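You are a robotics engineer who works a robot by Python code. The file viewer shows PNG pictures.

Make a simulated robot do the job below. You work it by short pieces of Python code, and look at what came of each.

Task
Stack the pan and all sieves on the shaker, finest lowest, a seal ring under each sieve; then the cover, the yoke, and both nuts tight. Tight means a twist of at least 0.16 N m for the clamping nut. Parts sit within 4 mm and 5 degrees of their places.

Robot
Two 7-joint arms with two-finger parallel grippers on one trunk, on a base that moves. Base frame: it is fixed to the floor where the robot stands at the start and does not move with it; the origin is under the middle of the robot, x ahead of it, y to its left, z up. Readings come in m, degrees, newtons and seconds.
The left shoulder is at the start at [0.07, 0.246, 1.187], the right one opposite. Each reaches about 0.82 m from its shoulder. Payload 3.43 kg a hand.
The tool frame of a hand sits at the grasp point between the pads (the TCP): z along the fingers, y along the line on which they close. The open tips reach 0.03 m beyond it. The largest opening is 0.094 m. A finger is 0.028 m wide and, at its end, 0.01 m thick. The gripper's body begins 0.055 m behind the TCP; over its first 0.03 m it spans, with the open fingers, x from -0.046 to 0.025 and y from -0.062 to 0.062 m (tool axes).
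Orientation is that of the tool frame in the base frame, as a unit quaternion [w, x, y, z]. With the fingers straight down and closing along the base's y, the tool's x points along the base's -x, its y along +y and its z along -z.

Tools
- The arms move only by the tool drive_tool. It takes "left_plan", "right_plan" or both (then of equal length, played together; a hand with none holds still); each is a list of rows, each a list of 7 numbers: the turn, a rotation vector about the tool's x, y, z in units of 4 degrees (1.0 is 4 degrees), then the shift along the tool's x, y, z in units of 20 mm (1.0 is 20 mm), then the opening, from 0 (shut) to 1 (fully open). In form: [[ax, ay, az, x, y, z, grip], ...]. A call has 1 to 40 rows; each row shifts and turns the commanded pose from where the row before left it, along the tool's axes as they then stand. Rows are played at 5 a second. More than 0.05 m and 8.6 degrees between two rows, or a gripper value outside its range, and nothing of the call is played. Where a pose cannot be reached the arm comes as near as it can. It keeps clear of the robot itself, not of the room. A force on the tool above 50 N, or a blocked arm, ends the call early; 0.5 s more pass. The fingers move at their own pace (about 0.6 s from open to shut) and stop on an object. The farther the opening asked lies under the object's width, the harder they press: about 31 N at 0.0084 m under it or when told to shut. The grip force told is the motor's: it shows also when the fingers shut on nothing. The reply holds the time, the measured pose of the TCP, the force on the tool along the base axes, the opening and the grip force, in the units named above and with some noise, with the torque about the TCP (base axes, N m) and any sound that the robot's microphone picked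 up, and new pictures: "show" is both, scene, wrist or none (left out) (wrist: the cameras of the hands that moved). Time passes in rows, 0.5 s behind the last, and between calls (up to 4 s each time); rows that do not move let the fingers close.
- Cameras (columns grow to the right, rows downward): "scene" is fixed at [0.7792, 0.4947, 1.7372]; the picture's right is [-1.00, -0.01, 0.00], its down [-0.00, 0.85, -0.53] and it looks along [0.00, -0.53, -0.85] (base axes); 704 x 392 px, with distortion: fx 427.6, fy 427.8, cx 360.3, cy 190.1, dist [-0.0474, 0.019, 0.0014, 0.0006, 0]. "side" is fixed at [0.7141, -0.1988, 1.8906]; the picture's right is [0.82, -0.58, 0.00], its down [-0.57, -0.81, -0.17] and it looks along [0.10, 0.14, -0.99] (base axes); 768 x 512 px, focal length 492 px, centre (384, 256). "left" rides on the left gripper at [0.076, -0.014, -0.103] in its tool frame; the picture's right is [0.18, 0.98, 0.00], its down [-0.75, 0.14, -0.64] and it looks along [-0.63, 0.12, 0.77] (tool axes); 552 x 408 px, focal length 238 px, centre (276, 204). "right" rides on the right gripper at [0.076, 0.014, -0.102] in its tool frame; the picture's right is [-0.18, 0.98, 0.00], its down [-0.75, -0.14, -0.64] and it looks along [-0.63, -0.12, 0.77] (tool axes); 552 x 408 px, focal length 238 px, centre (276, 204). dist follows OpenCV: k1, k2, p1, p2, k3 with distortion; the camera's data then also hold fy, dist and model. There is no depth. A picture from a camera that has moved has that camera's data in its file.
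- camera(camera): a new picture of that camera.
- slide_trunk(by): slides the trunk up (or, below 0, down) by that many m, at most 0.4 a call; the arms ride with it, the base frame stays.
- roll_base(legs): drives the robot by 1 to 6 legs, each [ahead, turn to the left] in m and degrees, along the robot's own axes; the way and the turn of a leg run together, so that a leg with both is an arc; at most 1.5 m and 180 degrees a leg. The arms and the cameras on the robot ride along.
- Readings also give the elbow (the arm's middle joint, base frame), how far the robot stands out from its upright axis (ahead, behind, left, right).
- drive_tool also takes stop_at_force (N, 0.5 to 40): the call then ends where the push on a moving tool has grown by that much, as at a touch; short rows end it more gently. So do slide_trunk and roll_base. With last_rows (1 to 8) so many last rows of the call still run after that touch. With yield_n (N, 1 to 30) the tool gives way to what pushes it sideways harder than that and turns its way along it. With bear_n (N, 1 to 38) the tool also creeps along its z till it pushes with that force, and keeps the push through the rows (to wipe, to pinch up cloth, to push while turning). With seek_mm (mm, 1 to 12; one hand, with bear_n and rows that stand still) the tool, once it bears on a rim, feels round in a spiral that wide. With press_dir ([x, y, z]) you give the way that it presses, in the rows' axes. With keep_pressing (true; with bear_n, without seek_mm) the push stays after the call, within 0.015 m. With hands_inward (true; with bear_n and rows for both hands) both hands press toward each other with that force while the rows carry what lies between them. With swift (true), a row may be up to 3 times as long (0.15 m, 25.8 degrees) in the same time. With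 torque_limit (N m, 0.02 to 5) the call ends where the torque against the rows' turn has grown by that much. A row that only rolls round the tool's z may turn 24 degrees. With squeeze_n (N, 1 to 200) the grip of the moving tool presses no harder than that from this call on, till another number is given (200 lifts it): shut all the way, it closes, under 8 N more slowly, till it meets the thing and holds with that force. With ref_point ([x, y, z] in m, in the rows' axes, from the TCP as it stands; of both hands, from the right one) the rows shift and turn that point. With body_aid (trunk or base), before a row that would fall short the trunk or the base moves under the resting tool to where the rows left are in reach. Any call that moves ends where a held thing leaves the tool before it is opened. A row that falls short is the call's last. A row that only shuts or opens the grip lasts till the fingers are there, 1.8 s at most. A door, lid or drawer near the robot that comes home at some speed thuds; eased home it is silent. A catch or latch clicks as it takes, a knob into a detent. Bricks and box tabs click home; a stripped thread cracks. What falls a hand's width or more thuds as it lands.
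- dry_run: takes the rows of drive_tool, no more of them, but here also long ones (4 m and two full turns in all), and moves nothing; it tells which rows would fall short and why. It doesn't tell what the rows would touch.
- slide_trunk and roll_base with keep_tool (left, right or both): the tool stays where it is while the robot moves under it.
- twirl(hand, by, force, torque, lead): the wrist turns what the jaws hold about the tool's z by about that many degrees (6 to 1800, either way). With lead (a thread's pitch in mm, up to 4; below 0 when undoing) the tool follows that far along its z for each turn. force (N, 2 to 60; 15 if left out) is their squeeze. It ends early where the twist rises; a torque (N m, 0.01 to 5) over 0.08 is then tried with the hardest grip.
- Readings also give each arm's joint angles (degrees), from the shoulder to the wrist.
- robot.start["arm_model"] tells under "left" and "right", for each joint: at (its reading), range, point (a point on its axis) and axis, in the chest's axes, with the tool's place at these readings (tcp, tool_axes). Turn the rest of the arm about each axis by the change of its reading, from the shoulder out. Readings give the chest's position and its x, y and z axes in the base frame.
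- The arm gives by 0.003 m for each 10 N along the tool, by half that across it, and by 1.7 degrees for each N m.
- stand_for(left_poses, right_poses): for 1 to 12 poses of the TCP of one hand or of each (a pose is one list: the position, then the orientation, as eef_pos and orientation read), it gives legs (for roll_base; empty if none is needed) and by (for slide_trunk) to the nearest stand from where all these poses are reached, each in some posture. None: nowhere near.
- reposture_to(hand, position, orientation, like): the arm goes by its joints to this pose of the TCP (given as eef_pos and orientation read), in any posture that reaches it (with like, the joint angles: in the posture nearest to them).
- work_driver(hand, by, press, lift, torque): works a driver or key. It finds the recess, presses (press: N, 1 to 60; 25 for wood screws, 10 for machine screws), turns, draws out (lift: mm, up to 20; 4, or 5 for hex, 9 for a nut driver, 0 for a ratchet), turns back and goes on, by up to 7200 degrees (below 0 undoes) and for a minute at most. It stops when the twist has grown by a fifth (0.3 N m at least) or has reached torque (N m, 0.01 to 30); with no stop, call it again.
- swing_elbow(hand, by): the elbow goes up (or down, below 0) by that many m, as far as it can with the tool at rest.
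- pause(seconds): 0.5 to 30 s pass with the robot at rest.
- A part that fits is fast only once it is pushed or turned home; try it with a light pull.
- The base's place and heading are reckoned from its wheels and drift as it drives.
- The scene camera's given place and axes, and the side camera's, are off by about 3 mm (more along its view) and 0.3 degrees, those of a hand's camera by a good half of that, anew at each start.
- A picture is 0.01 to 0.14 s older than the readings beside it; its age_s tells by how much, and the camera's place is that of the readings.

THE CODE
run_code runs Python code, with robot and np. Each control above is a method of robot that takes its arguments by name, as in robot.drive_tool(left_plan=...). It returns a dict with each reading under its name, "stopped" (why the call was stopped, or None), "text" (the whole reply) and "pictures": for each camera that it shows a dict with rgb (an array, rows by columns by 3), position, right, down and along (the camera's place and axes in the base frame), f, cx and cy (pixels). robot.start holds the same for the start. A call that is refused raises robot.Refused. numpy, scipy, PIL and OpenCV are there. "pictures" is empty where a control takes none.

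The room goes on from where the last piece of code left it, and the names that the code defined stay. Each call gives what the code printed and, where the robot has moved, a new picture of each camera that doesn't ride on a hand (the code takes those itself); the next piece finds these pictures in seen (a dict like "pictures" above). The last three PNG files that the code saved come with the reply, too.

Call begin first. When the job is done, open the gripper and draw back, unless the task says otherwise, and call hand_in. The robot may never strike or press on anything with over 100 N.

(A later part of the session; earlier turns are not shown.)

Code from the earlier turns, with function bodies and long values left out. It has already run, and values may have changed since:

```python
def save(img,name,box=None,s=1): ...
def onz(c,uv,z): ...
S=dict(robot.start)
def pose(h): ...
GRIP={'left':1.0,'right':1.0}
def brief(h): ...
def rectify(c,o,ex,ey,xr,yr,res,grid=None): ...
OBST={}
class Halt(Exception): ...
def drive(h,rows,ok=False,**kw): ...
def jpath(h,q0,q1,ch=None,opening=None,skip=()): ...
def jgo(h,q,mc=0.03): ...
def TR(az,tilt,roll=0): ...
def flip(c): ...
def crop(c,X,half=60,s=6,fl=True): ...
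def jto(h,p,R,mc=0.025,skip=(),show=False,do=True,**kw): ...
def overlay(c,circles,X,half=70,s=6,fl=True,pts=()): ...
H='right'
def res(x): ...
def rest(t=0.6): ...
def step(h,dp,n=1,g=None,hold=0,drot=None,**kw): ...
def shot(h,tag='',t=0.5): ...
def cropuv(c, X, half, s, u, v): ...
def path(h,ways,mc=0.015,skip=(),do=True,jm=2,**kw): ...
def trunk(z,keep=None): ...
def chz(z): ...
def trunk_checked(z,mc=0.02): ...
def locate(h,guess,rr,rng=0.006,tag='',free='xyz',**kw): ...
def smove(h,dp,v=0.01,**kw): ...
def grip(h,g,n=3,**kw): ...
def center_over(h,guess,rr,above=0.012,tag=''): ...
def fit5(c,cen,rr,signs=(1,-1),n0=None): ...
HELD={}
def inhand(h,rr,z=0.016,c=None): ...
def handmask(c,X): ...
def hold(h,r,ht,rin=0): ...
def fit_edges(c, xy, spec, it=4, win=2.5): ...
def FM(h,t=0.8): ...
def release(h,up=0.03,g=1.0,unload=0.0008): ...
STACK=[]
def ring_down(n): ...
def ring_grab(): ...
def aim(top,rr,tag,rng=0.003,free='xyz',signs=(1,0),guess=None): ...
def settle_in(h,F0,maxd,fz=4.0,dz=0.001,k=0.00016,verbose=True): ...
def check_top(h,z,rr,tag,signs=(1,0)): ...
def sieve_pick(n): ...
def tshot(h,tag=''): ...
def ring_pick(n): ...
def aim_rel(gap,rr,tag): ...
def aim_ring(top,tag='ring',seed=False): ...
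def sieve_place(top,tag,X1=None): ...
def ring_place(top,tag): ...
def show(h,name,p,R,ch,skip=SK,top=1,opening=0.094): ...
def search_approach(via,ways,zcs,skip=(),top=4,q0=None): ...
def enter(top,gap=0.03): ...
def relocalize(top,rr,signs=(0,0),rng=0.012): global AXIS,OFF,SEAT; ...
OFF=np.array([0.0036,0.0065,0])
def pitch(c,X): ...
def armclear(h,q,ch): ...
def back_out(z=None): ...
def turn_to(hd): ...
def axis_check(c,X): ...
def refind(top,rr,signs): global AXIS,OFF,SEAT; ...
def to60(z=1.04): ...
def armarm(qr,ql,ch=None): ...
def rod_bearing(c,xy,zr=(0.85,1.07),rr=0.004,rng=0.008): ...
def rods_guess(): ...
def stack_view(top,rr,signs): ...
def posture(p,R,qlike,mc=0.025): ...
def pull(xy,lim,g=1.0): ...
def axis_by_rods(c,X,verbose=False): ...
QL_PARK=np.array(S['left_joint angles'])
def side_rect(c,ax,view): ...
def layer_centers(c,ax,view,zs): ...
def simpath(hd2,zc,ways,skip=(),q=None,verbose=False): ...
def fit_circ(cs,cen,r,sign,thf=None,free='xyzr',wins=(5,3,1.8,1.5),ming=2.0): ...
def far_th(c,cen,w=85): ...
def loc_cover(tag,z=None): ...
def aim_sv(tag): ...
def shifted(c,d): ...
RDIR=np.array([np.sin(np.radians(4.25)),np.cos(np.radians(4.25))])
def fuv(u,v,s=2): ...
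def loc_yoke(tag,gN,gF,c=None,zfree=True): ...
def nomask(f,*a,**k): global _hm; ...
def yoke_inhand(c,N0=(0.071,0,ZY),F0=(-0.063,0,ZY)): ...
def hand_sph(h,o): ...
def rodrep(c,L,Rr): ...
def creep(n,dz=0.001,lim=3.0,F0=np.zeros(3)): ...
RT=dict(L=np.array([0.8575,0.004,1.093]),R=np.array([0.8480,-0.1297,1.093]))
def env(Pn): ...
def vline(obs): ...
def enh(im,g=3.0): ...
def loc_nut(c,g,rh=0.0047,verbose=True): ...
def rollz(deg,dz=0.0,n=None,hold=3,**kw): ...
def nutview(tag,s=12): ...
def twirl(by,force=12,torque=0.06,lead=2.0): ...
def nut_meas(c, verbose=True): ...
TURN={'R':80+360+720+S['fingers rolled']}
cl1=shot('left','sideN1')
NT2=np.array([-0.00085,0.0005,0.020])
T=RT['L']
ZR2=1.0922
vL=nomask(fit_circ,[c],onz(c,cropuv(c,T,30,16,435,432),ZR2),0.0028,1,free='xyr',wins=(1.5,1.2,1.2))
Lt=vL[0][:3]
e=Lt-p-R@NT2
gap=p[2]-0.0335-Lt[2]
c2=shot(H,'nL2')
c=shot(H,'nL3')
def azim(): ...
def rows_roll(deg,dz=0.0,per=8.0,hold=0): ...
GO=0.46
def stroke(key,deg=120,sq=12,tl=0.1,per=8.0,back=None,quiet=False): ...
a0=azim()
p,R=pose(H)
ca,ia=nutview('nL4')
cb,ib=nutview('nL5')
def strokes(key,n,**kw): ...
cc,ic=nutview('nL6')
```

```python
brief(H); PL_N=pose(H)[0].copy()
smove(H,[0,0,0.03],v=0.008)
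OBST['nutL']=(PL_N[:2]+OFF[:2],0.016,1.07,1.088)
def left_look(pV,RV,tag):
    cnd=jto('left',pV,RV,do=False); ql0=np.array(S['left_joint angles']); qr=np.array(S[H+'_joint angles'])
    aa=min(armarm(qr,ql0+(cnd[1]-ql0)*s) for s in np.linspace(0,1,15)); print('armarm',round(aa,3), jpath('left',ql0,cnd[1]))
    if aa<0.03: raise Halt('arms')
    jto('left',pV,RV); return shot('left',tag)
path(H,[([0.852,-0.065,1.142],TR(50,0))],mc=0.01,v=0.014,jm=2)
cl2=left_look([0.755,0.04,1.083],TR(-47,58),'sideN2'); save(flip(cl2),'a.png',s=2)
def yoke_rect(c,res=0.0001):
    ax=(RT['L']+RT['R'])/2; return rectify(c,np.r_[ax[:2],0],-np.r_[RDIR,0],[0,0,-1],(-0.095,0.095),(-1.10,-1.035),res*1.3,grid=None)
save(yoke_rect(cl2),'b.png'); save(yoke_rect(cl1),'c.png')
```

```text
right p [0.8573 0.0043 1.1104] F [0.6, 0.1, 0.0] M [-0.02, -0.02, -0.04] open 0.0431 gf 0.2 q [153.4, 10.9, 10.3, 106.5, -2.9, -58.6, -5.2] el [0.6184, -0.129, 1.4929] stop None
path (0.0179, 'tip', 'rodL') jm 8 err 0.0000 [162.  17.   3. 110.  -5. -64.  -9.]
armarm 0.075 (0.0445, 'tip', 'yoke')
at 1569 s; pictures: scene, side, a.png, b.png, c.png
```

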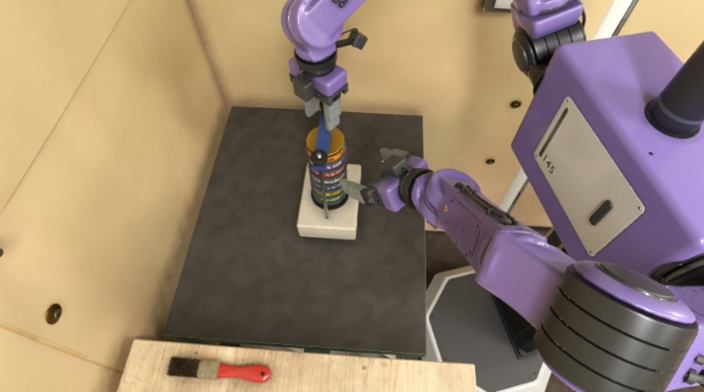

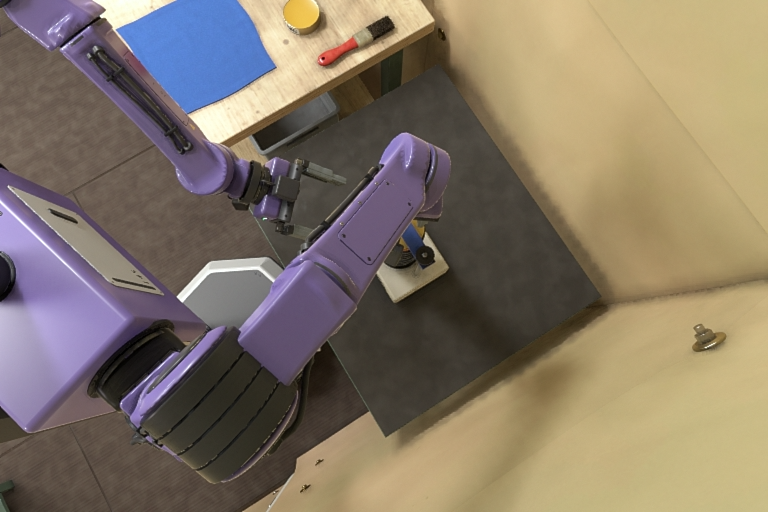

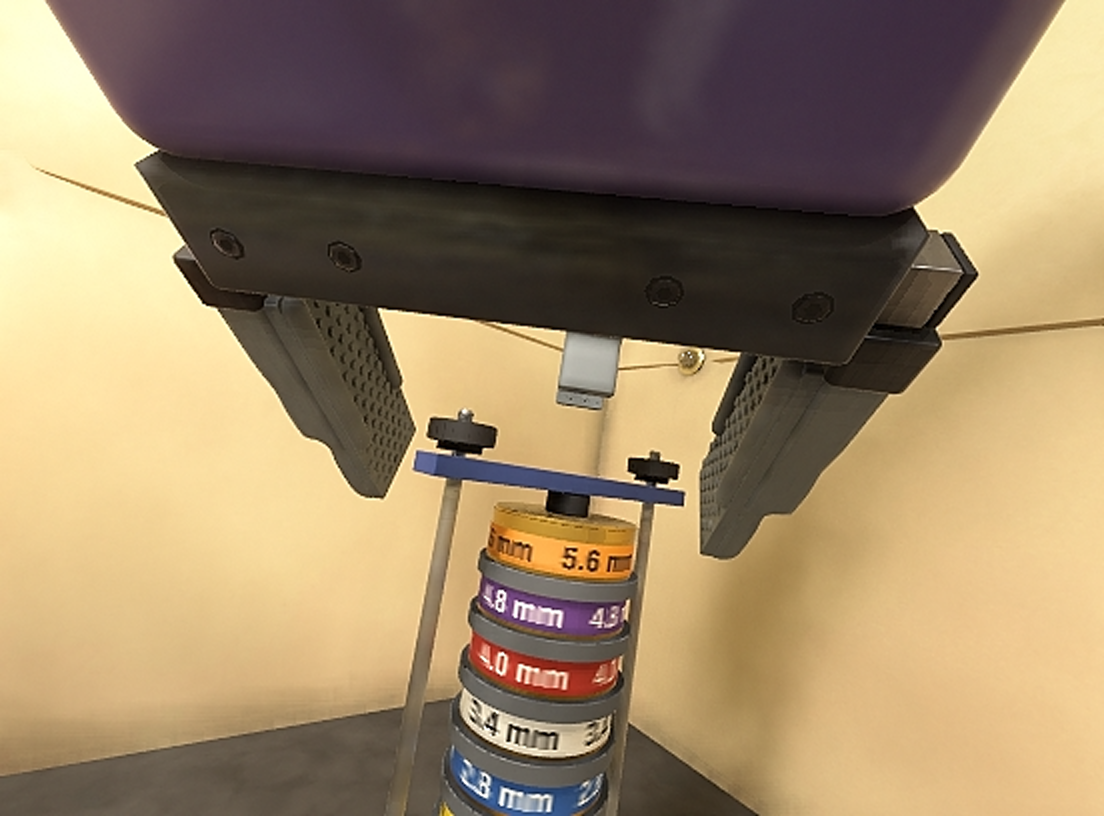

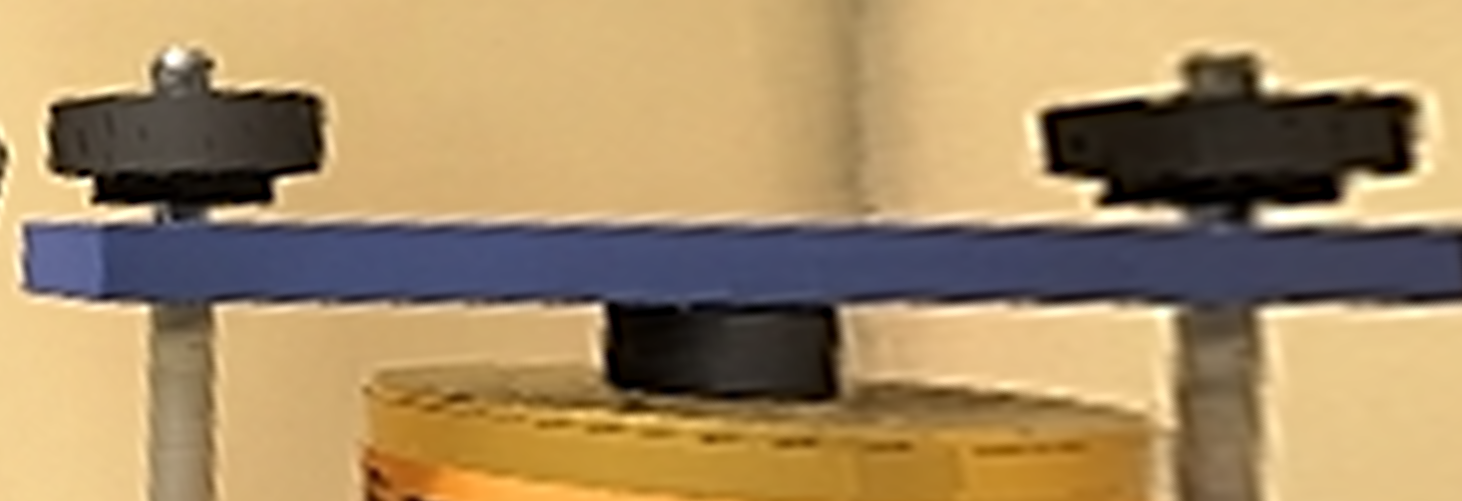

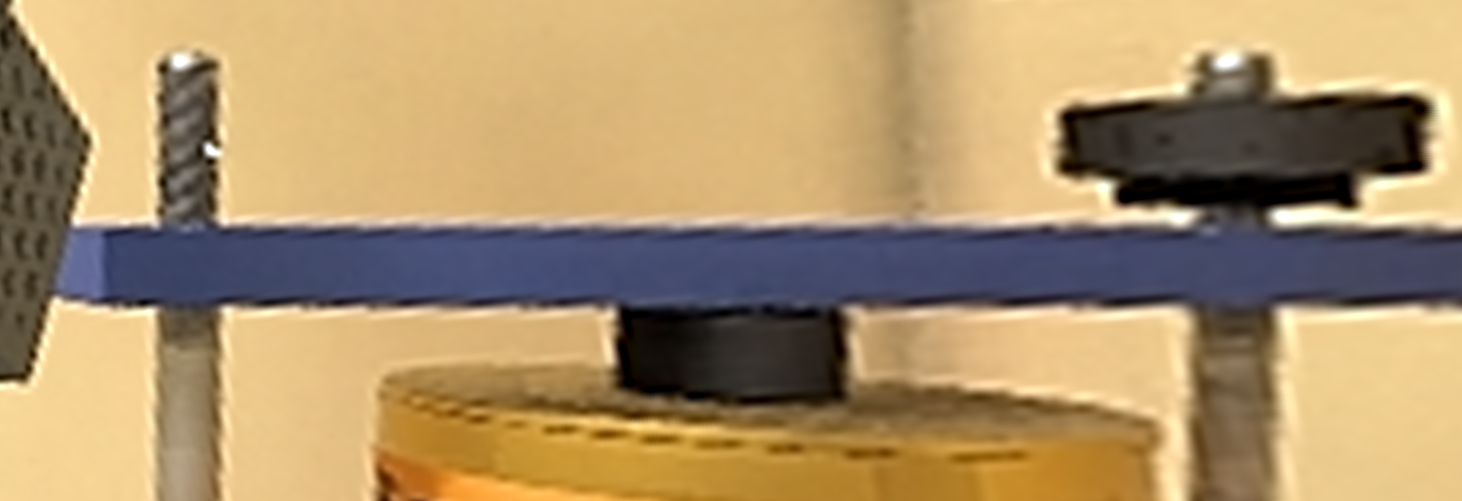

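```python
views=[]
for zz in (1.01,0.945):
    path('left',[([0.745,0.05,zz],TR(-47,58))],mc=0.02,v=0.015,jm=2)
    views.append(shot('left','sideS%d'%(zz*1000)))
ax=(RT['L']+RT['R'])[:2]/2+[0.0005,0.001]
def srect(c):
    d=ax-np.array(c['position'])[:2]; d/=np.linalg.norm(d); return side_rect(c,ax-d*0.0385,d)
save(np.hstack([srect(c) for c in (cl2,views[0],views[1])]),'a.png'); save(flip(views[1]),'b.png',s=2)
for s in STACK: print(s)
```

```text
path (0.0465, 'tip', 'yoke') jm 24 err 0.0000 [112.   1.  50. 116.  -9.  42. -69.]
path (0.0748, 'tip', 'rodL') jm 22 err 0.0000 [100.  -1.  46. 109. -19.  45. -69.]
('pan', array([ 0.8527, -0.0626,  0.864 ]))
('ring1', array([ 0.8537, -0.0606,  0.8662]))
('green', array([ 0.8539, -0.0624,  0.8898]))
('ring', array([ 0.8562, -0.0609,  0.8922]))
('yellow', array([ 0.8542, -0.0614,  0.9174]))
('ring', array([ 0.8534, -0.0632,  0.9192]))
('blue', array([ 0.8541, -0.0628,  0.9431]))
('ring', array([ 0.8539, -0.0629,  0.9448]))
('white', array([ 0.8535, -0.063 ,  0.9687]))
('ring', array([ 0.853 , -0.0626,  0.9713]))
('red', array([ 0.8542, -0.0614,  0.9958]))
('ring', array([ 0.8517, -0.0609,  0.9966]))
('purple', array([ 0.8514, -0.0616,  1.0206]))
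('purple', array([ 0.8527, -0.0624,  1.0201]))
('ring', array([ 0.8531, -0.0647,  1.0214]))
('orange', array([ 0.853 , -0.0656,  1.046 ]))
at 1574 s; pictures: scene, side, a.png, b.png
```

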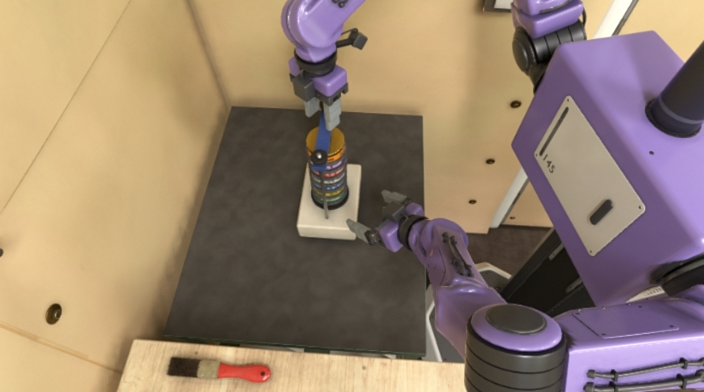

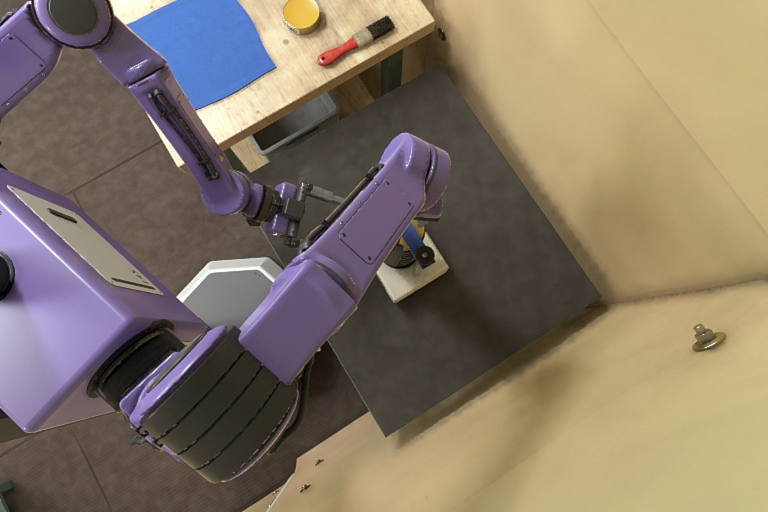

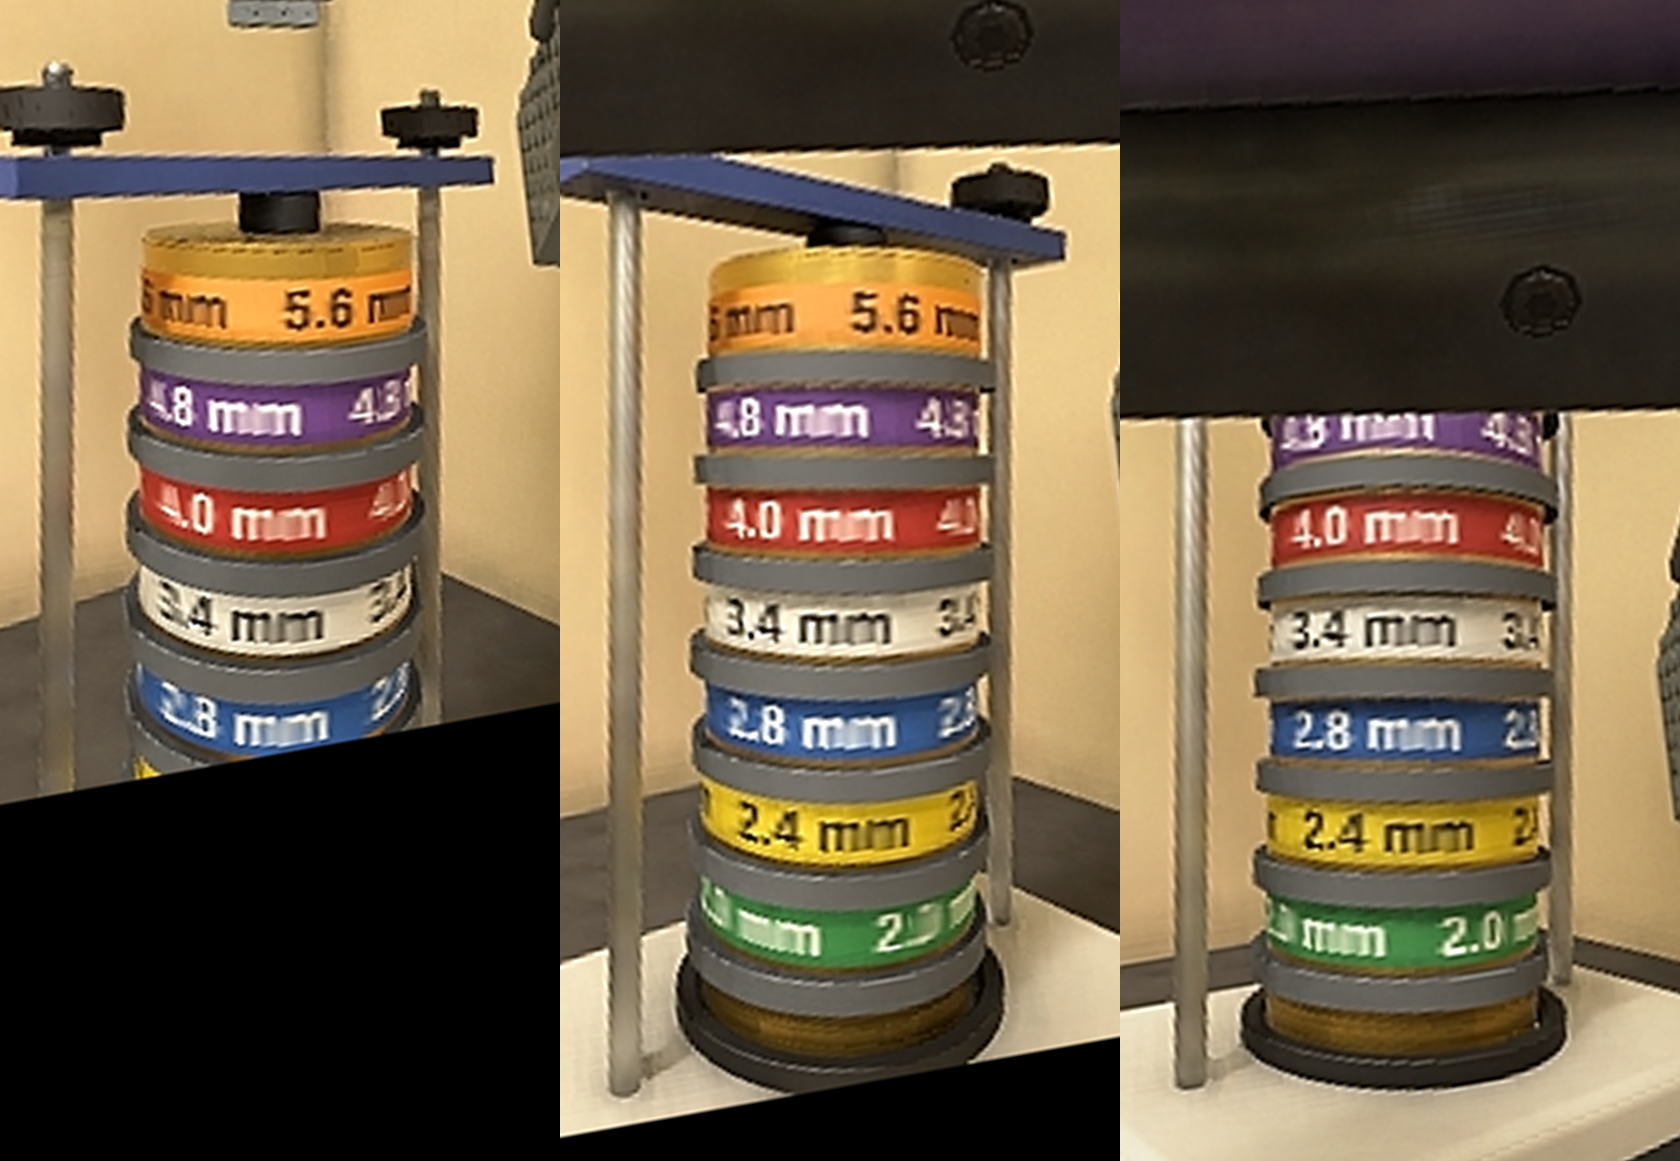

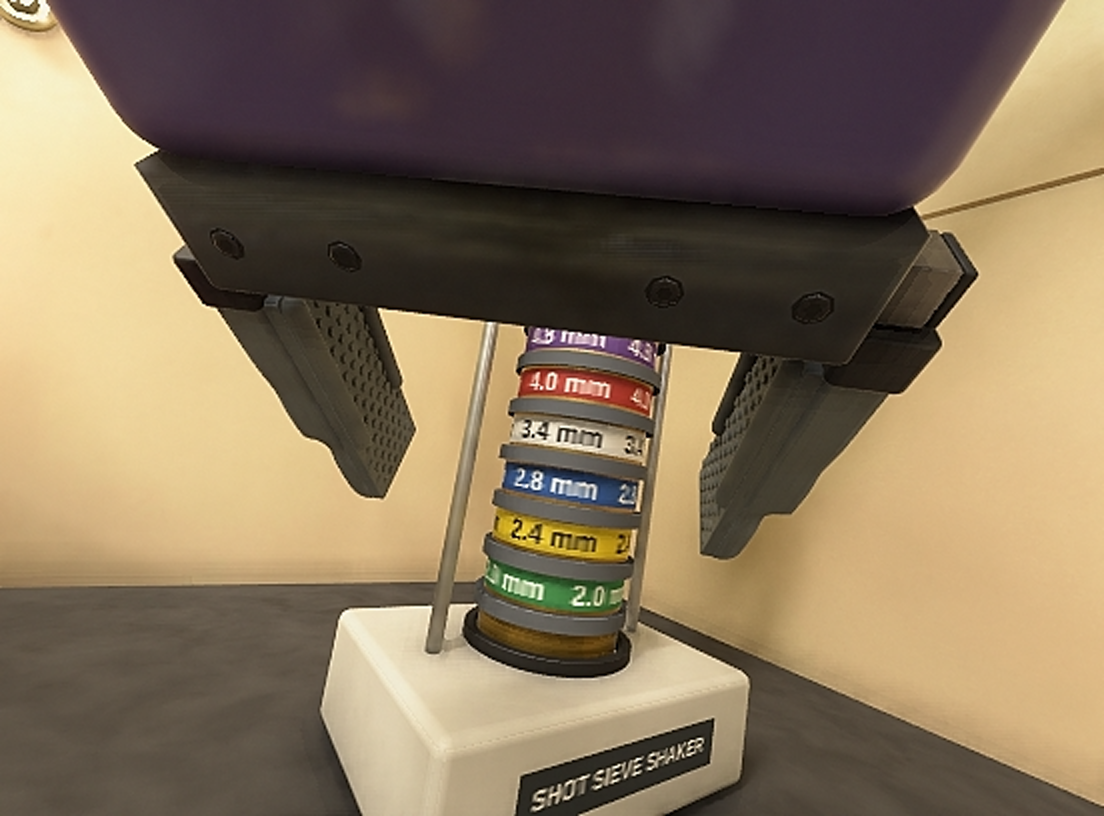

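```python
path('left',[([0.735,0.06,1.08],TR(-47,58))],mc=0.02,v=0.02,jm=2)
jgo('left',QL_PARK)
skN=[('tip','nutL'),('fing','nutL'),('tip','nutR'),('fing','nutR'),('tip','rodL'),('tip','rodR'),('fing','rodL'),('fing','rodR')]
ZNT=1.0862
def nut_center(c,g):
    # outline of the nut's top face: far half against the background, plus the sides
    p,R=c['pose']
    def thf(c,x):
        d=np.array(c['position'])-x; a=np.arctan2(d[1],d[0])+np.pi; return a+np.radians(np.linspace(-95,95,70))
    v,m,n=nomask(fit_circ,[c],g,0.0153,0,free='xy',thf=thf,wins=(3,2,1.5),ming=1.0)
    print(c['tag'],'nut',v,m,n,'tool',np.round((v[:3]-p)@R*1000,2)); return v[:3]
grip(H,0.55,2)
path(H,[(np.r_[PL_N[:2],1.135],TR(60,0))],mc=0.008,v=0.014,jm=2,skip=skN)
c=shot(H,'nL7'); v=nut_center(c,np.r_[PL_N[:2],ZNT]); p,R=c['pose']
e=v-p-R@[0.0002,0.00045,0]; smove(H,np.r_[e[:2],0],v=0.003); smove(H,[0,0,(ZNT+0.020)-p[2]],v=0.005,stop_at_force=3)
c=shot(H,'nL8'); v=nut_center(c,np.r_[v[:2],c['pose'][0][2]-0.020]); brief(H)
p,R=c['pose']; save(enh(overlay(c,[(v,0.0153),(v-[0,0,0.0095],0.0155),(v+[0,0,0.006],0.003)],v,40,12),1.8),'a.png')
```

```text
path (0.0705, 'tip', 'yoke') jm 20 err 0.0000 [124.   5.  54. 124.   1.  38. -68.]
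path (0.0354, 'tip', 'yoke') jm 9 err 0.0000 [156.  13.  12. 106.  -4. -63. -11.]
nL7 nut [0.8584 0.006  1.0862 0.0153] 0.22 68 tool [-3.4  -1.75 49.81]
nL8 nut [0.8582 0.0066 1.0854 0.0153] 0.23 70 tool [ 1.28  0.41 20.  ]
right p [0.8592 0.0076 1.1054] F [-0.6, -0.4, 0.2] M [0.02, -0.01, -0.01] open 0.0521 gf 0.1 q [152.3, 12.0, 11.5, 106.3, -5.7, -58.1, -11.9] el [0.6215, -0.1305, 1.4902] stop None
at 1585 s; pictures: scene, side, a.png
```

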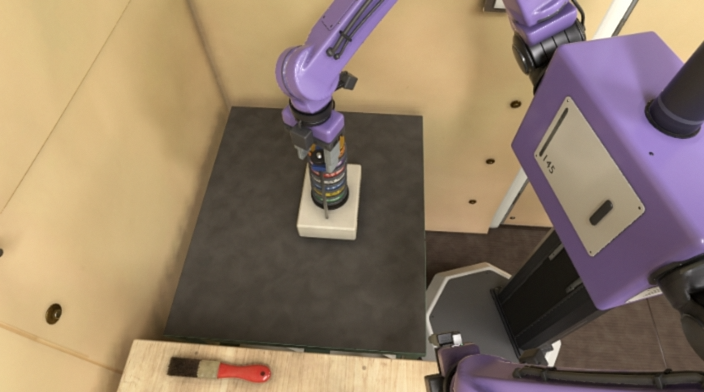

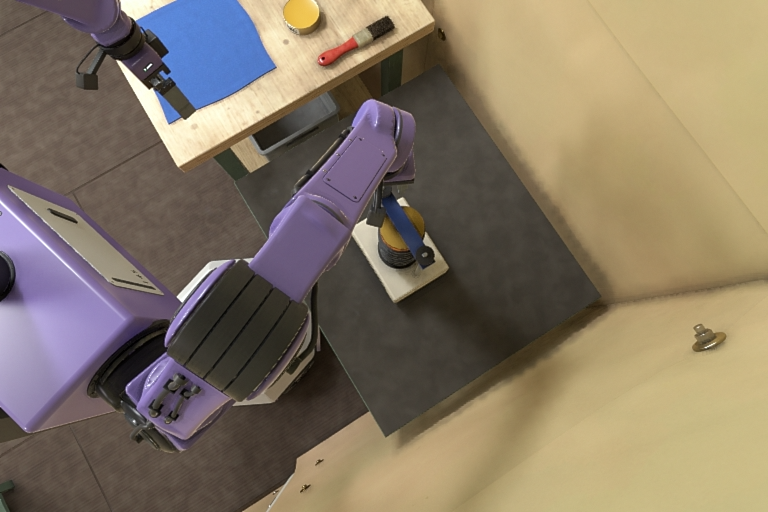

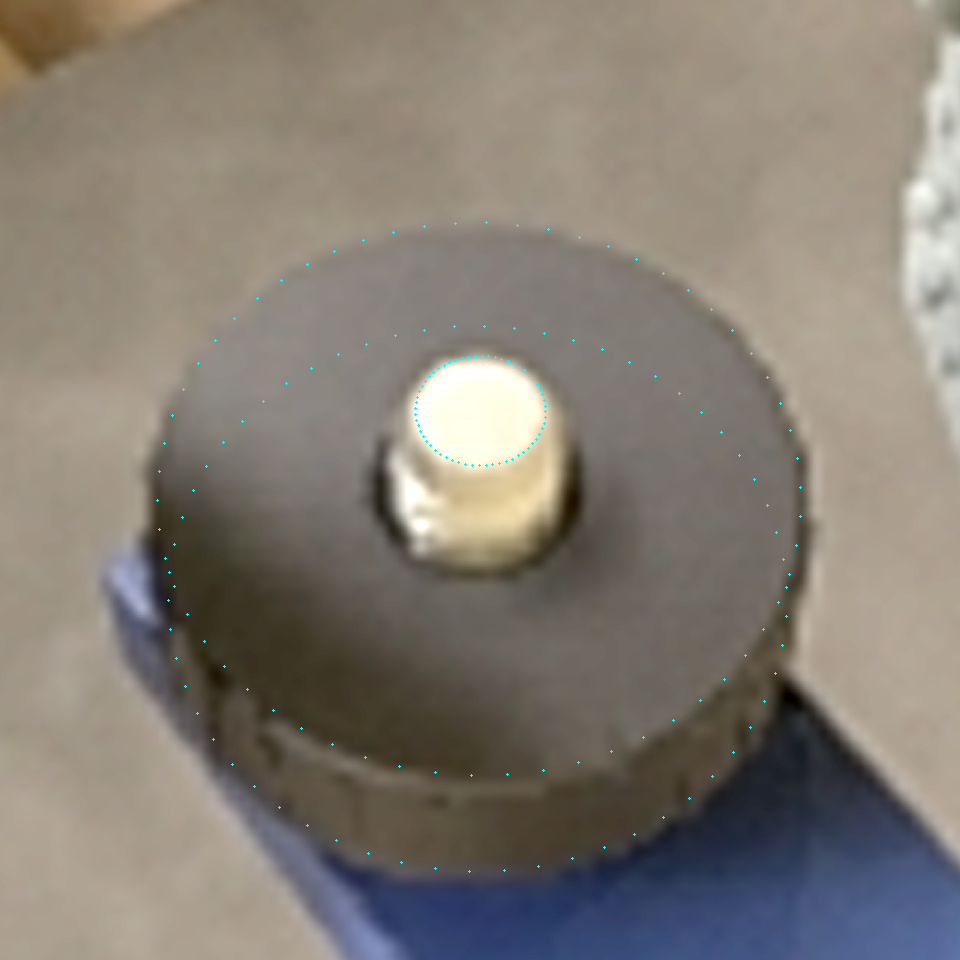

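```python
step(H,R@np.array([0.0016,0,0]),1,hold=1)
def MZ(n=5):
    M=[];F=[]
    for i in range(n):
        rest(0.5); M.append(S[H+'_moment']); F.append(S[H+'_contact_force'])
    return np.mean(M,0),np.mean(F,0)
M0,F0=MZ(8); print('free',M0,F0)
grip(H,0.0,3,squeeze_n=200); M,F=MZ(); print('gripped',M,F,S[H+'_opening'],S[H+'_gripper_force'])
def profile(key,lim=0.26,dstep=2.0,nmax=20):
    log=[]; a0=azim()
    for i in range(nmax):
        drive(H,rows_roll(dstep,0,8,1)); M,F=MZ(4); TURN[key]+=dstep
        log.append((dstep*(i+1),M[2]-M0[2])); print('cmd %.1f az %.1f Mz %.3f'%(dstep*(i+1),a0-azim(),M[2]-M0[2]),'Mxy',np.round(M[:2],2),'F',np.round(F,1),'open',S[H+'_opening'],S.get('sound'))
        if 'sound' in S['text'] or 'crack' in S['text']: print(S['text'][-300:])
        if M[2]-M0[2]>lim or np.linalg.norm(F)>12: break
    return log
lg=profile('L',lim=0.22,nmax=12)
```

```text
free [-0.0025  0.0075  0.0075] [-0.0375  0.2125 -0.05  ]
gripped [ 0.    -0.008  0.03 ] [ 0.02 -0.04 -0.26] 0.0299 31.3
cmd 2.0 az 1.8 Mz 0.100 Mxy [-0.03 -0.1 ] F [-0.5 -0.2 -0.2] open 0.0299 None
cmd 4.0 az 3.7 Mz 0.085 Mxy [ 0.01 -0.01] F [-1.   1.4  0.1] open 0.0298 None
cmd 6.0 az 5.6 Mz 0.008 Mxy [-0.02  0.01] F [-3.  -0.4  0. ] open 0.0294 None
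cmd 8.0 az 7.8 Mz 0.005 Mxy [0.   0.05] F [-2.7  1.   0.4] open 0.0289 None
cmd 10.0 az 9.6 Mz 0.105 Mxy [0.08 0.01] F [-0.7  2.2  0.5] open 0.029 None
cmd 12.0 az 11.3 Mz 0.110 Mxy [0.04 0.04] F [-2.6  2.7  0.4] open 0.029 None
cmd 14.0 az 13.7 Mz 0.143 Mxy [ 0.02 -0.03] F [-2.8  0.4 -0.2] open 0.029 None
cmd 16.0 az 15.3 Mz 0.200 Mxy [-0.01 -0.04] F [-3.1 -0.1  0. ] open 0.029 None
cmd 18.0 az 17.2 Mz 0.205 Mxy [-0.03 -0.03] F [-3.  0. -0.] open 0.0289 None
cmd 20.0 az 19.3 Mz 0.225 Mxy [-0.09 -0.02] F [-2.7  0.8  0.5] open 0.0289 None
at 1620 s; pictures: scene, side
```

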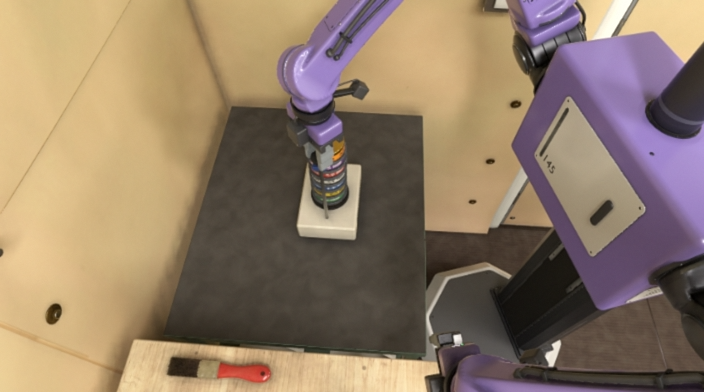

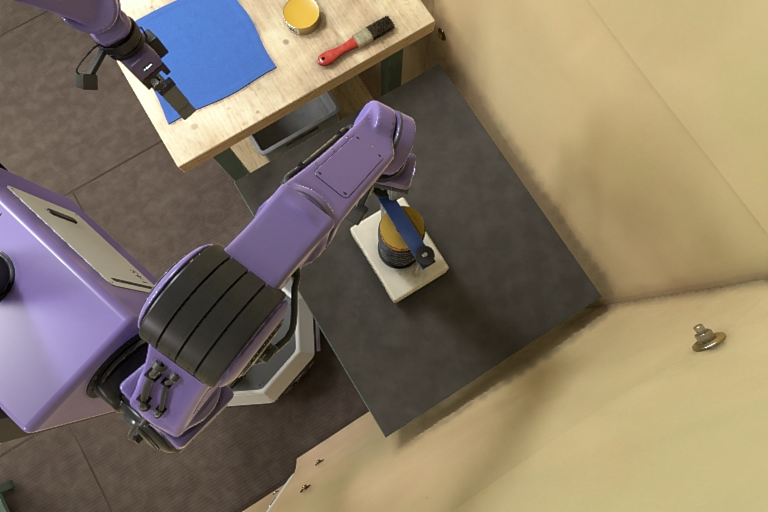

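```python
M,F=MZ(8); print('held',M-M0,F)
lg=profile('L',lim=0.24,nmax=2)
M,F=MZ(8); print('final L',M-M0,F,S[H+'_opening']); TQ={'L':M[2]-M0[2]}
grip(H,0.55,3); brief(H)
c=shot(H,'nL9'); v=nut_center(c,np.r_[v[:2],c['pose'][0][2]-0.020]); im1=enh(overlay(c,[(v,0.0153),(v+[0,0,0.006],0.003)],v,40,10),1.8)
smove(H,[0,0,0.034],v=0.008)
gR=v+(RT['R']-RT['L'])
path(H,[(np.r_[gR[:2],1.139],TR(35,0))],mc=0.008,v=0.014,jm=2,skip=skN); brief(H)
c=shot(H,'nR11'); vR=nut_center(c,np.r_[gR[:2],ZNT]); p,R=c['pose']
save(np.hstack([im1,enh(overlay(c,[(vR,0.0153),(vR+[0,0,0.006],0.003)],vR,40,10),1.8)]),'a.png')
```

```text
held [-0.0713  0.01    0.1675] [-2.65    0.3625 -0.175 ]
cmd 2.0 az 2.2 Mz 0.258 Mxy [-0.06 -0.02] F [-2.8  2.6 -0.1] open 0.0289 None
final L [-0.0225 -0.0025  0.2075] [-2.5     2.4625 -0.15  ] 0.0289
right p [0.8586 0.0038 1.1055] F [-0.7, -1.0, 0.8] M [0.02, -0.01, -0.01] open 0.0518 gf 0.1 q [153.3, 6.8, 7.7, 106.5, 1.7, -56.4, 3.2] el [0.6143, -0.1073, 1.4962] stop None
nL9 nut [0.858  0.0056 1.0855 0.0153] 0.15 70 tool [-0.59  1.66 19.99]
path (0.0371, 'tip', 'yoke') jm 4 err 0.0000 [166.  18.  -8. 112.  -3. -62.  -5.]
right p [ 0.847  -0.1289  1.1402] F [0.4, -0.7, -1.1] M [-0.01, 0.02, -0.03] open 0.0518 gf 0.0 q [166.0, 19.2, -7.5, 111.8, -3.8, -62.0, -4.4] el [0.5738, -0.1897, 1.5077] stop None
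nR11 nut [ 0.8479 -0.1306  1.0862  0.0153] 0.15 70 tool [ 0.43 -1.98 53.99]
at 1637 s; pictures: scene, side, a.png
```

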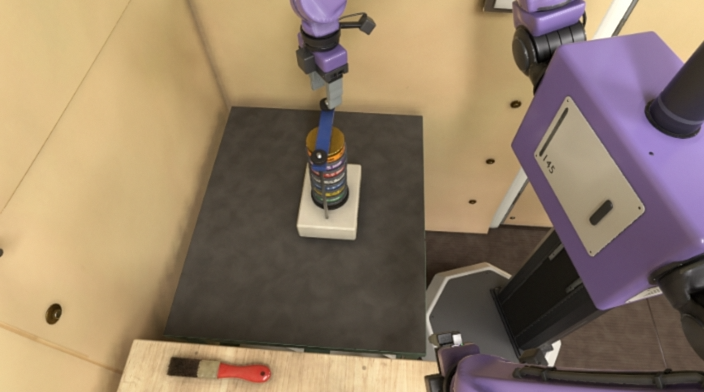

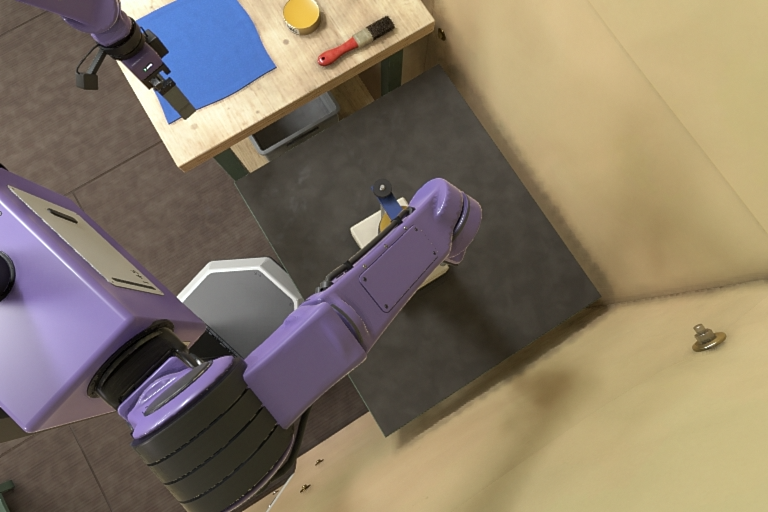

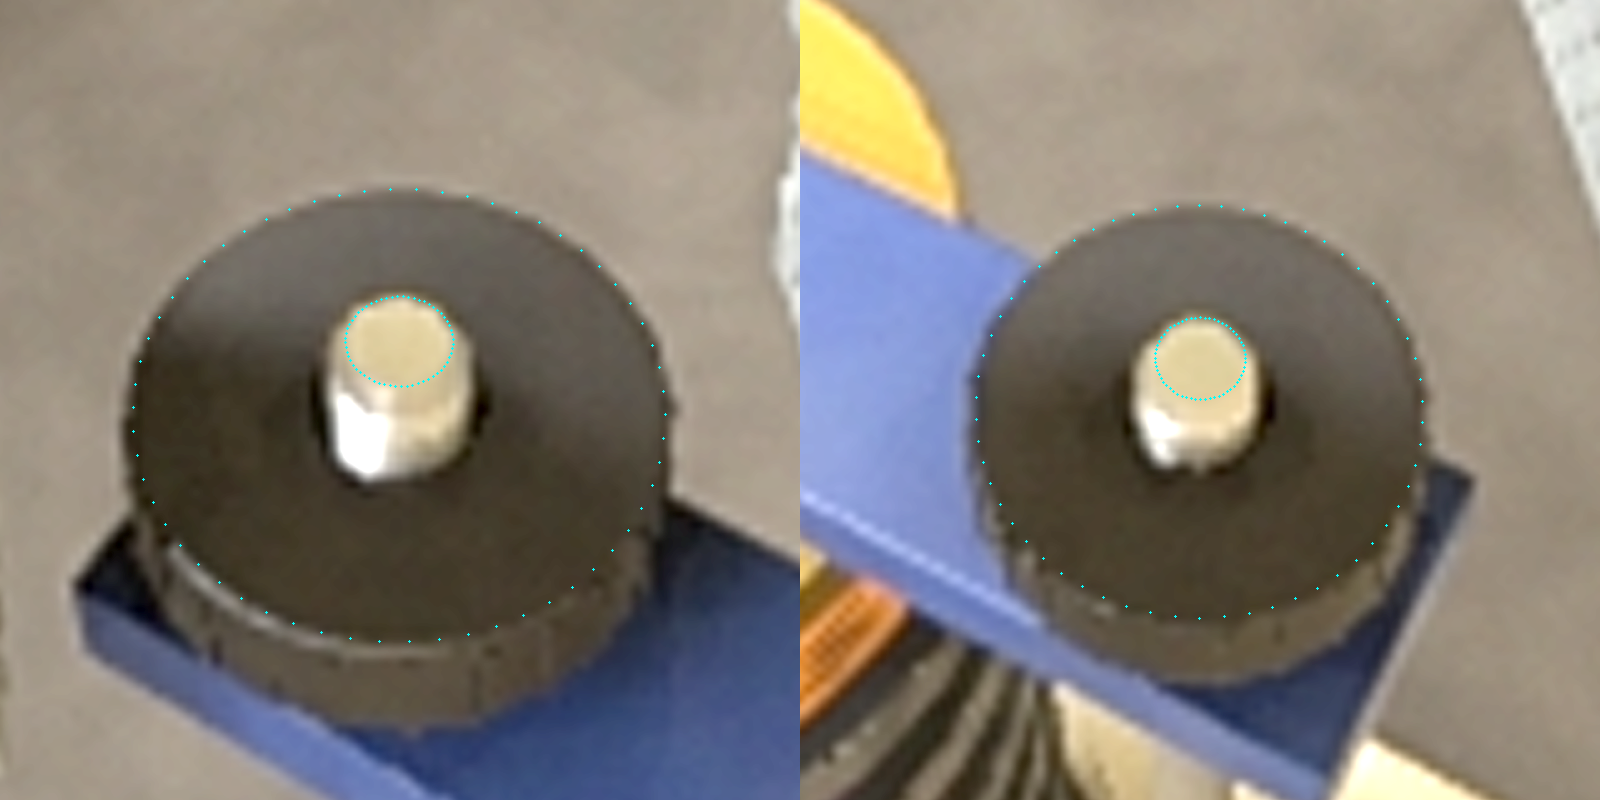

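```python
e=vR-p-R@[0.0006,0.00045,0]*np.array([1,1,1]); smove(H,np.r_[e[:2],0],v=0.003); smove(H,[0,0,(ZNT+0.0195)-p[2]],v=0.005,stop_at_force=3)
c=shot(H,'nR12'); p,R=c['pose']; vR=nut_center(c,np.r_[vR[:2],p[2]-0.020]); t=(vR-p)@R
save(enh(overlay(c,[(vR,0.0153),(vR+[0,0,0.006],0.003)],vR,40,10),1.8),'a.png')
if np.abs(t[:2]).max()>0.003: raise Halt('centre')
step(H,R@np.array([t[0]+0.0002,t[1]-0.00045,0]),1,hold=1)
M0,F0=MZ(8); print('free',M0,F0)
grip(H,0.0,3,squeeze_n=200); M,F=MZ(); print('gripped',M,F,S[H+'_opening'],S[H+'_gripper_force'])
lgR=profile('R',lim=0.24,nmax=22)
```

```text
nR12 nut [ 0.8509 -0.1304  1.0843  0.0153] 0.16 66 tool [-0.85  0.75 20.01]
free [0.0037 0.0063 0.0075] [ 0.3375 -0.275  -0.2125]
gripped [ 0.128 -0.034  0.084] [-0.26 -0.52 -0.02] 0.0291 30.9
cmd 2.0 az 2.1 Mz 0.028 Mxy [0.34 0.  ] F [-1.   1.7 -0.1] open 0.0291 None
cmd 4.0 az 4.0 Mz 0.065 Mxy [0.36 0.  ] F [-1.   1.7 -0.1] open 0.029 None
cmd 6.0 az 6.0 Mz 0.182 Mxy [ 0.25 -0.02] F [ 1.4  2.3 -0.2] open 0.029 None
cmd 8.0 az 7.9 Mz 0.163 Mxy [ 0.26 -0.03] F [ 1.6 -0.3  0.2] open 0.029 None
cmd 10.0 az 9.6 Mz 0.212 Mxy [ 0.3  -0.04] F [ 1.7  2.1 -0.4] open 0.029 None
cmd 12.0 az 11.7 Mz 0.235 Mxy [ 0.29 -0.04] F [ 1.8  2.2 -2.7] open 0.029 None
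cmd 14.0 az 13.5 Mz 0.242 Mxy [ 0.28 -0.04] F [ 1.2  0.2 -2.2] open 0.029 None
at 1667 s; pictures: scene, side, a.png
```

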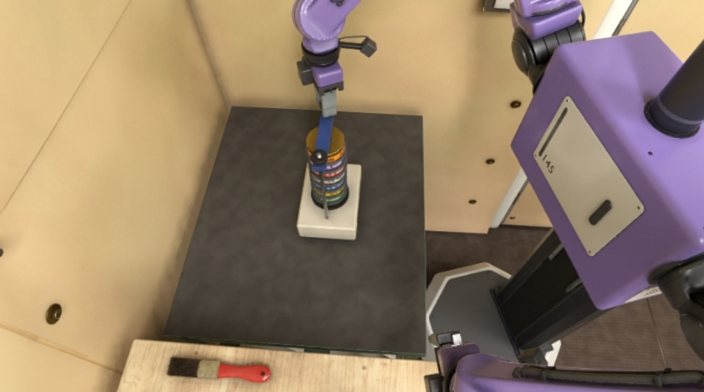

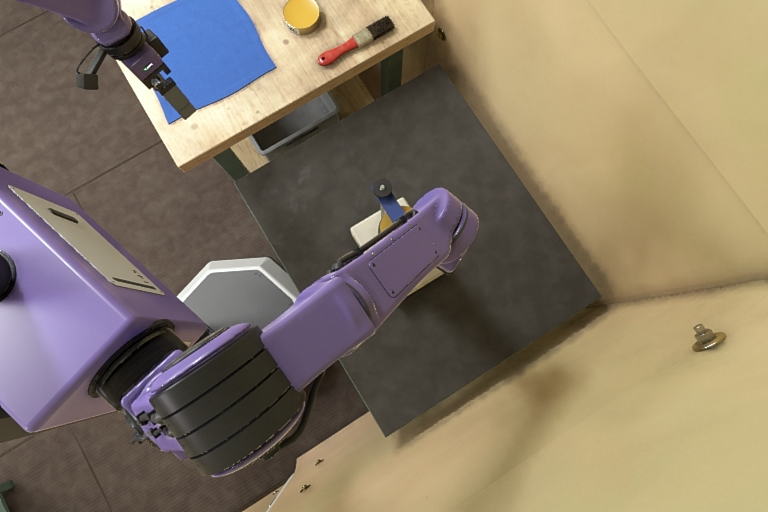

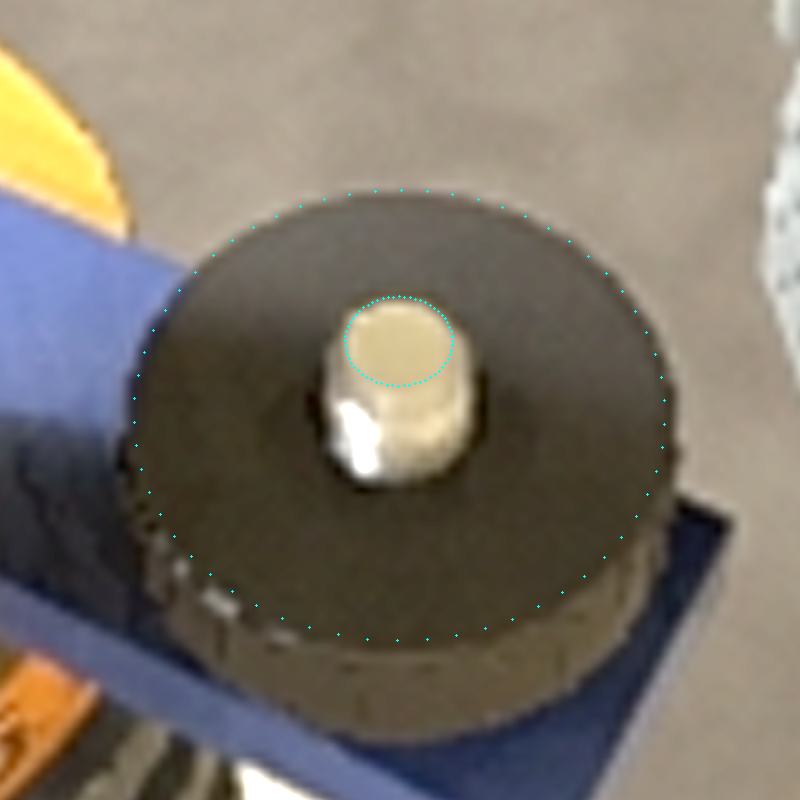

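```python
grip(H,0.5,3); p,R=pose(H); print('tool z',R[:,2],'tilt deg',np.degrees(R[:2,2]))
c=shot(H,'nR13'); p,R=c['pose']; vR=nut_center(c,np.r_[vR[:2],p[2]-0.020]); t=(vR-p)@R
step(H,R@np.array([t[0]+0.0002,t[1]-0.00045,0]),1,hold=1)
M0,F0=MZ(6); print('free',M0,F0)
grip(H,0.0,3,squeeze_n=200); M,F=MZ(); print('gripped',M-M0,F,S[H+'_opening'],S[H+'_gripper_force'])
```

```text
tool z [ 0.0028  0.0066 -1.    ] tilt deg [0.1628 0.3799]
nR13 nut [ 0.8488 -0.1297  1.0846  0.0153] 0.13 70 tool [ 0.65  0.13 20.  ]
free [-0.0117  0.0067  0.0033] [-0.2167 -0.5333  0.3667]
gripped [0.0137 0.0133 0.0847] [-0.62  0.8   0.28] 0.0287 30.8
at 1676 s; pictures: scene, side
```

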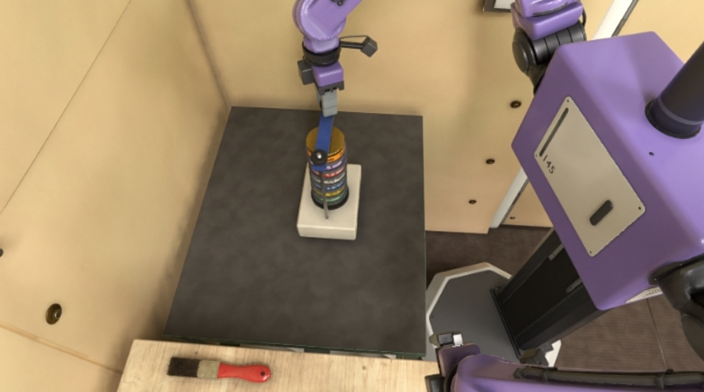

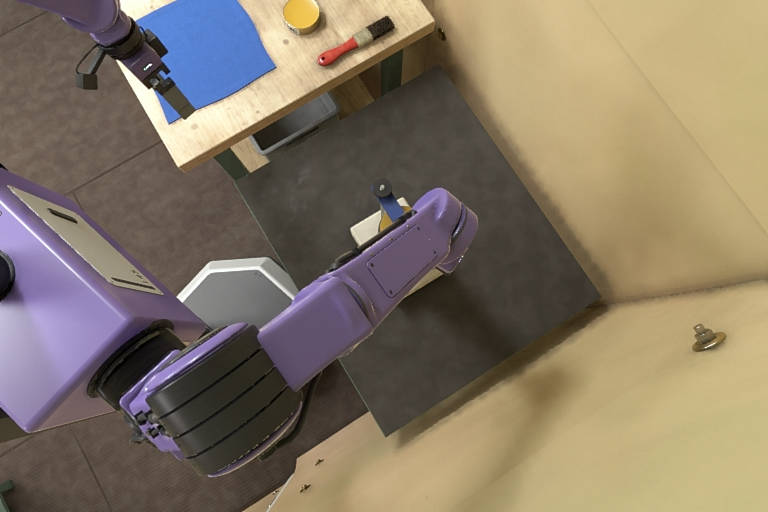

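```python
lgR2=profile('R',lim=0.255,dstep=1.0,nmax=14)
M,F=MZ(6); print('final R',M-M0,F,S[H+'_opening']); TQ['R']=M[2]-M0[2]
```

```text
cmd 1.0 az 0.7 Mz 0.252 Mxy [ 0. -0.] F [-0.4  0.1  0.5] open 0.0287 None
cmd 2.0 az 1.5 Mz 0.269 Mxy [-0.01 -0.02] F [-0.4 -0.2  0.2] open 0.0287 None
final R [ 0.015  -0.0083  0.2667] [-0.45   -0.25    0.3167] 0.0287
at 1684 s; pictures: scene, side
```

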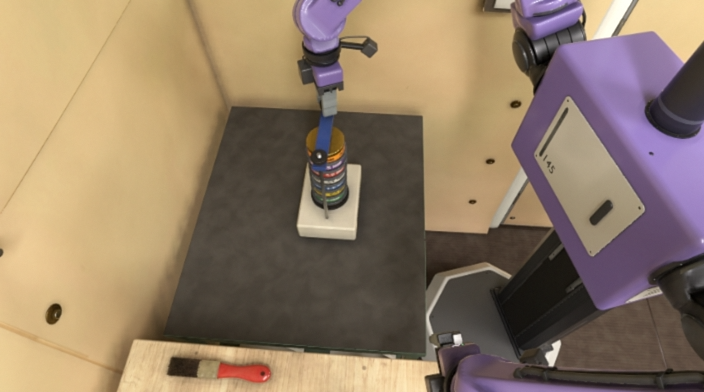

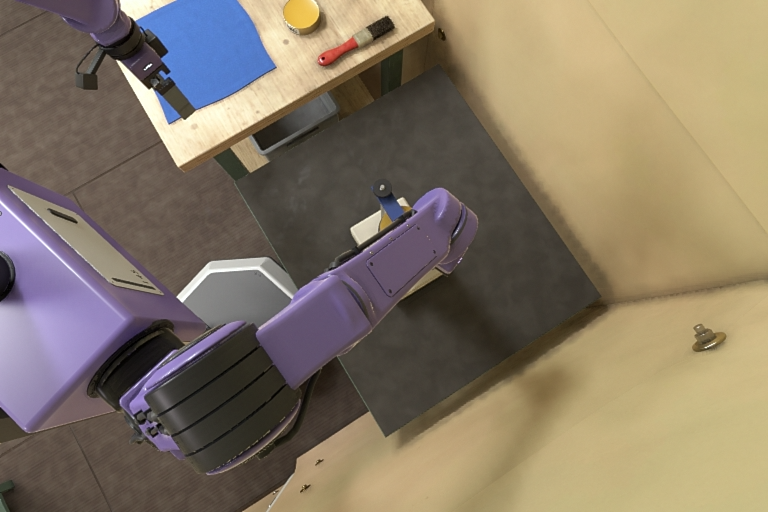

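```python
grip(H,0.55,3); smove(H,[0,0,0.034],v=0.008)
path(H,[(np.r_[v[:2],1.138],TR(38.4,0))],mc=0.008,v=0.014,jm=2,skip=skN)
c=shot(H,'nL10'); vL=nut_center(c,np.r_[v[:2],ZNT]); p,R=c['pose']
e=vL-p-R@[0.0004,0.00045,0]; smove(H,np.r_[e[:2],0],v=0.003); smove(H,[0,0,(ZNT+0.0195)-p[2]],v=0.005,stop_at_force=3)
c=shot(H,'nL11'); p,R=c['pose']; vL=nut_center(c,np.r_[vL[:2],p[2]-0.020]); t=(vL-p)@R; print('az',azim(),'tilt',np.degrees(R[:2,2]))
if np.abs(t[:2]).max()>0.003: raise Halt('centre')
step(H,R@np.array([t[0]+0.0002,t[1]-0.00045,0]),1,hold=1)
M0,F0=MZ(6); print('free',M0,F0)
grip(H,0.0,3,squeeze_n=200); M,F=MZ(); print('gripped',M-M0,F,S[H+'_opening'],S[H+'_gripper_force'])
lgL2=profile('L',lim=0.255,dstep=1.0,nmax=12)
M,F=MZ(6); print('final L',M-M0,F,S[H+'_opening']); TQ['L']=M[2]-M0[2]
```

```text
path (0.0366, 'tip', 'yoke') jm 6 err 0.0000 [157.   8.   9. 106.   4. -62.   5.]
nL10 nut [0.8575 0.0053 1.0862 0.0153] 0.08 70 tool [-0.5  -1.74 52.81]
nL11 nut [0.8582 0.0059 1.0858 0.0153] 0.14 70 tool [ 0.41  1.47 20.  ]
az 38.17457909853804 tilt [ 0.1458 -0.0708]
free [-0.0117  0.0033  0.0067] [ 0.0667 -0.0833  0.15  ]
gripped [ 0.0137 -0.0053  0.0053] [-0.42 -0.18 -0.  ] 0.0288 30.8
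cmd 1.0 az 0.0 Mz 0.258 Mxy [-0.    0.01] F [-0.  -0.7  0.5] open 0.0288 None
final L [ 0.0233 -0.01    0.215 ] [-0.3167 -0.3333  0.3667] 0.0288
at 1706 s; pictures: scene, side
```

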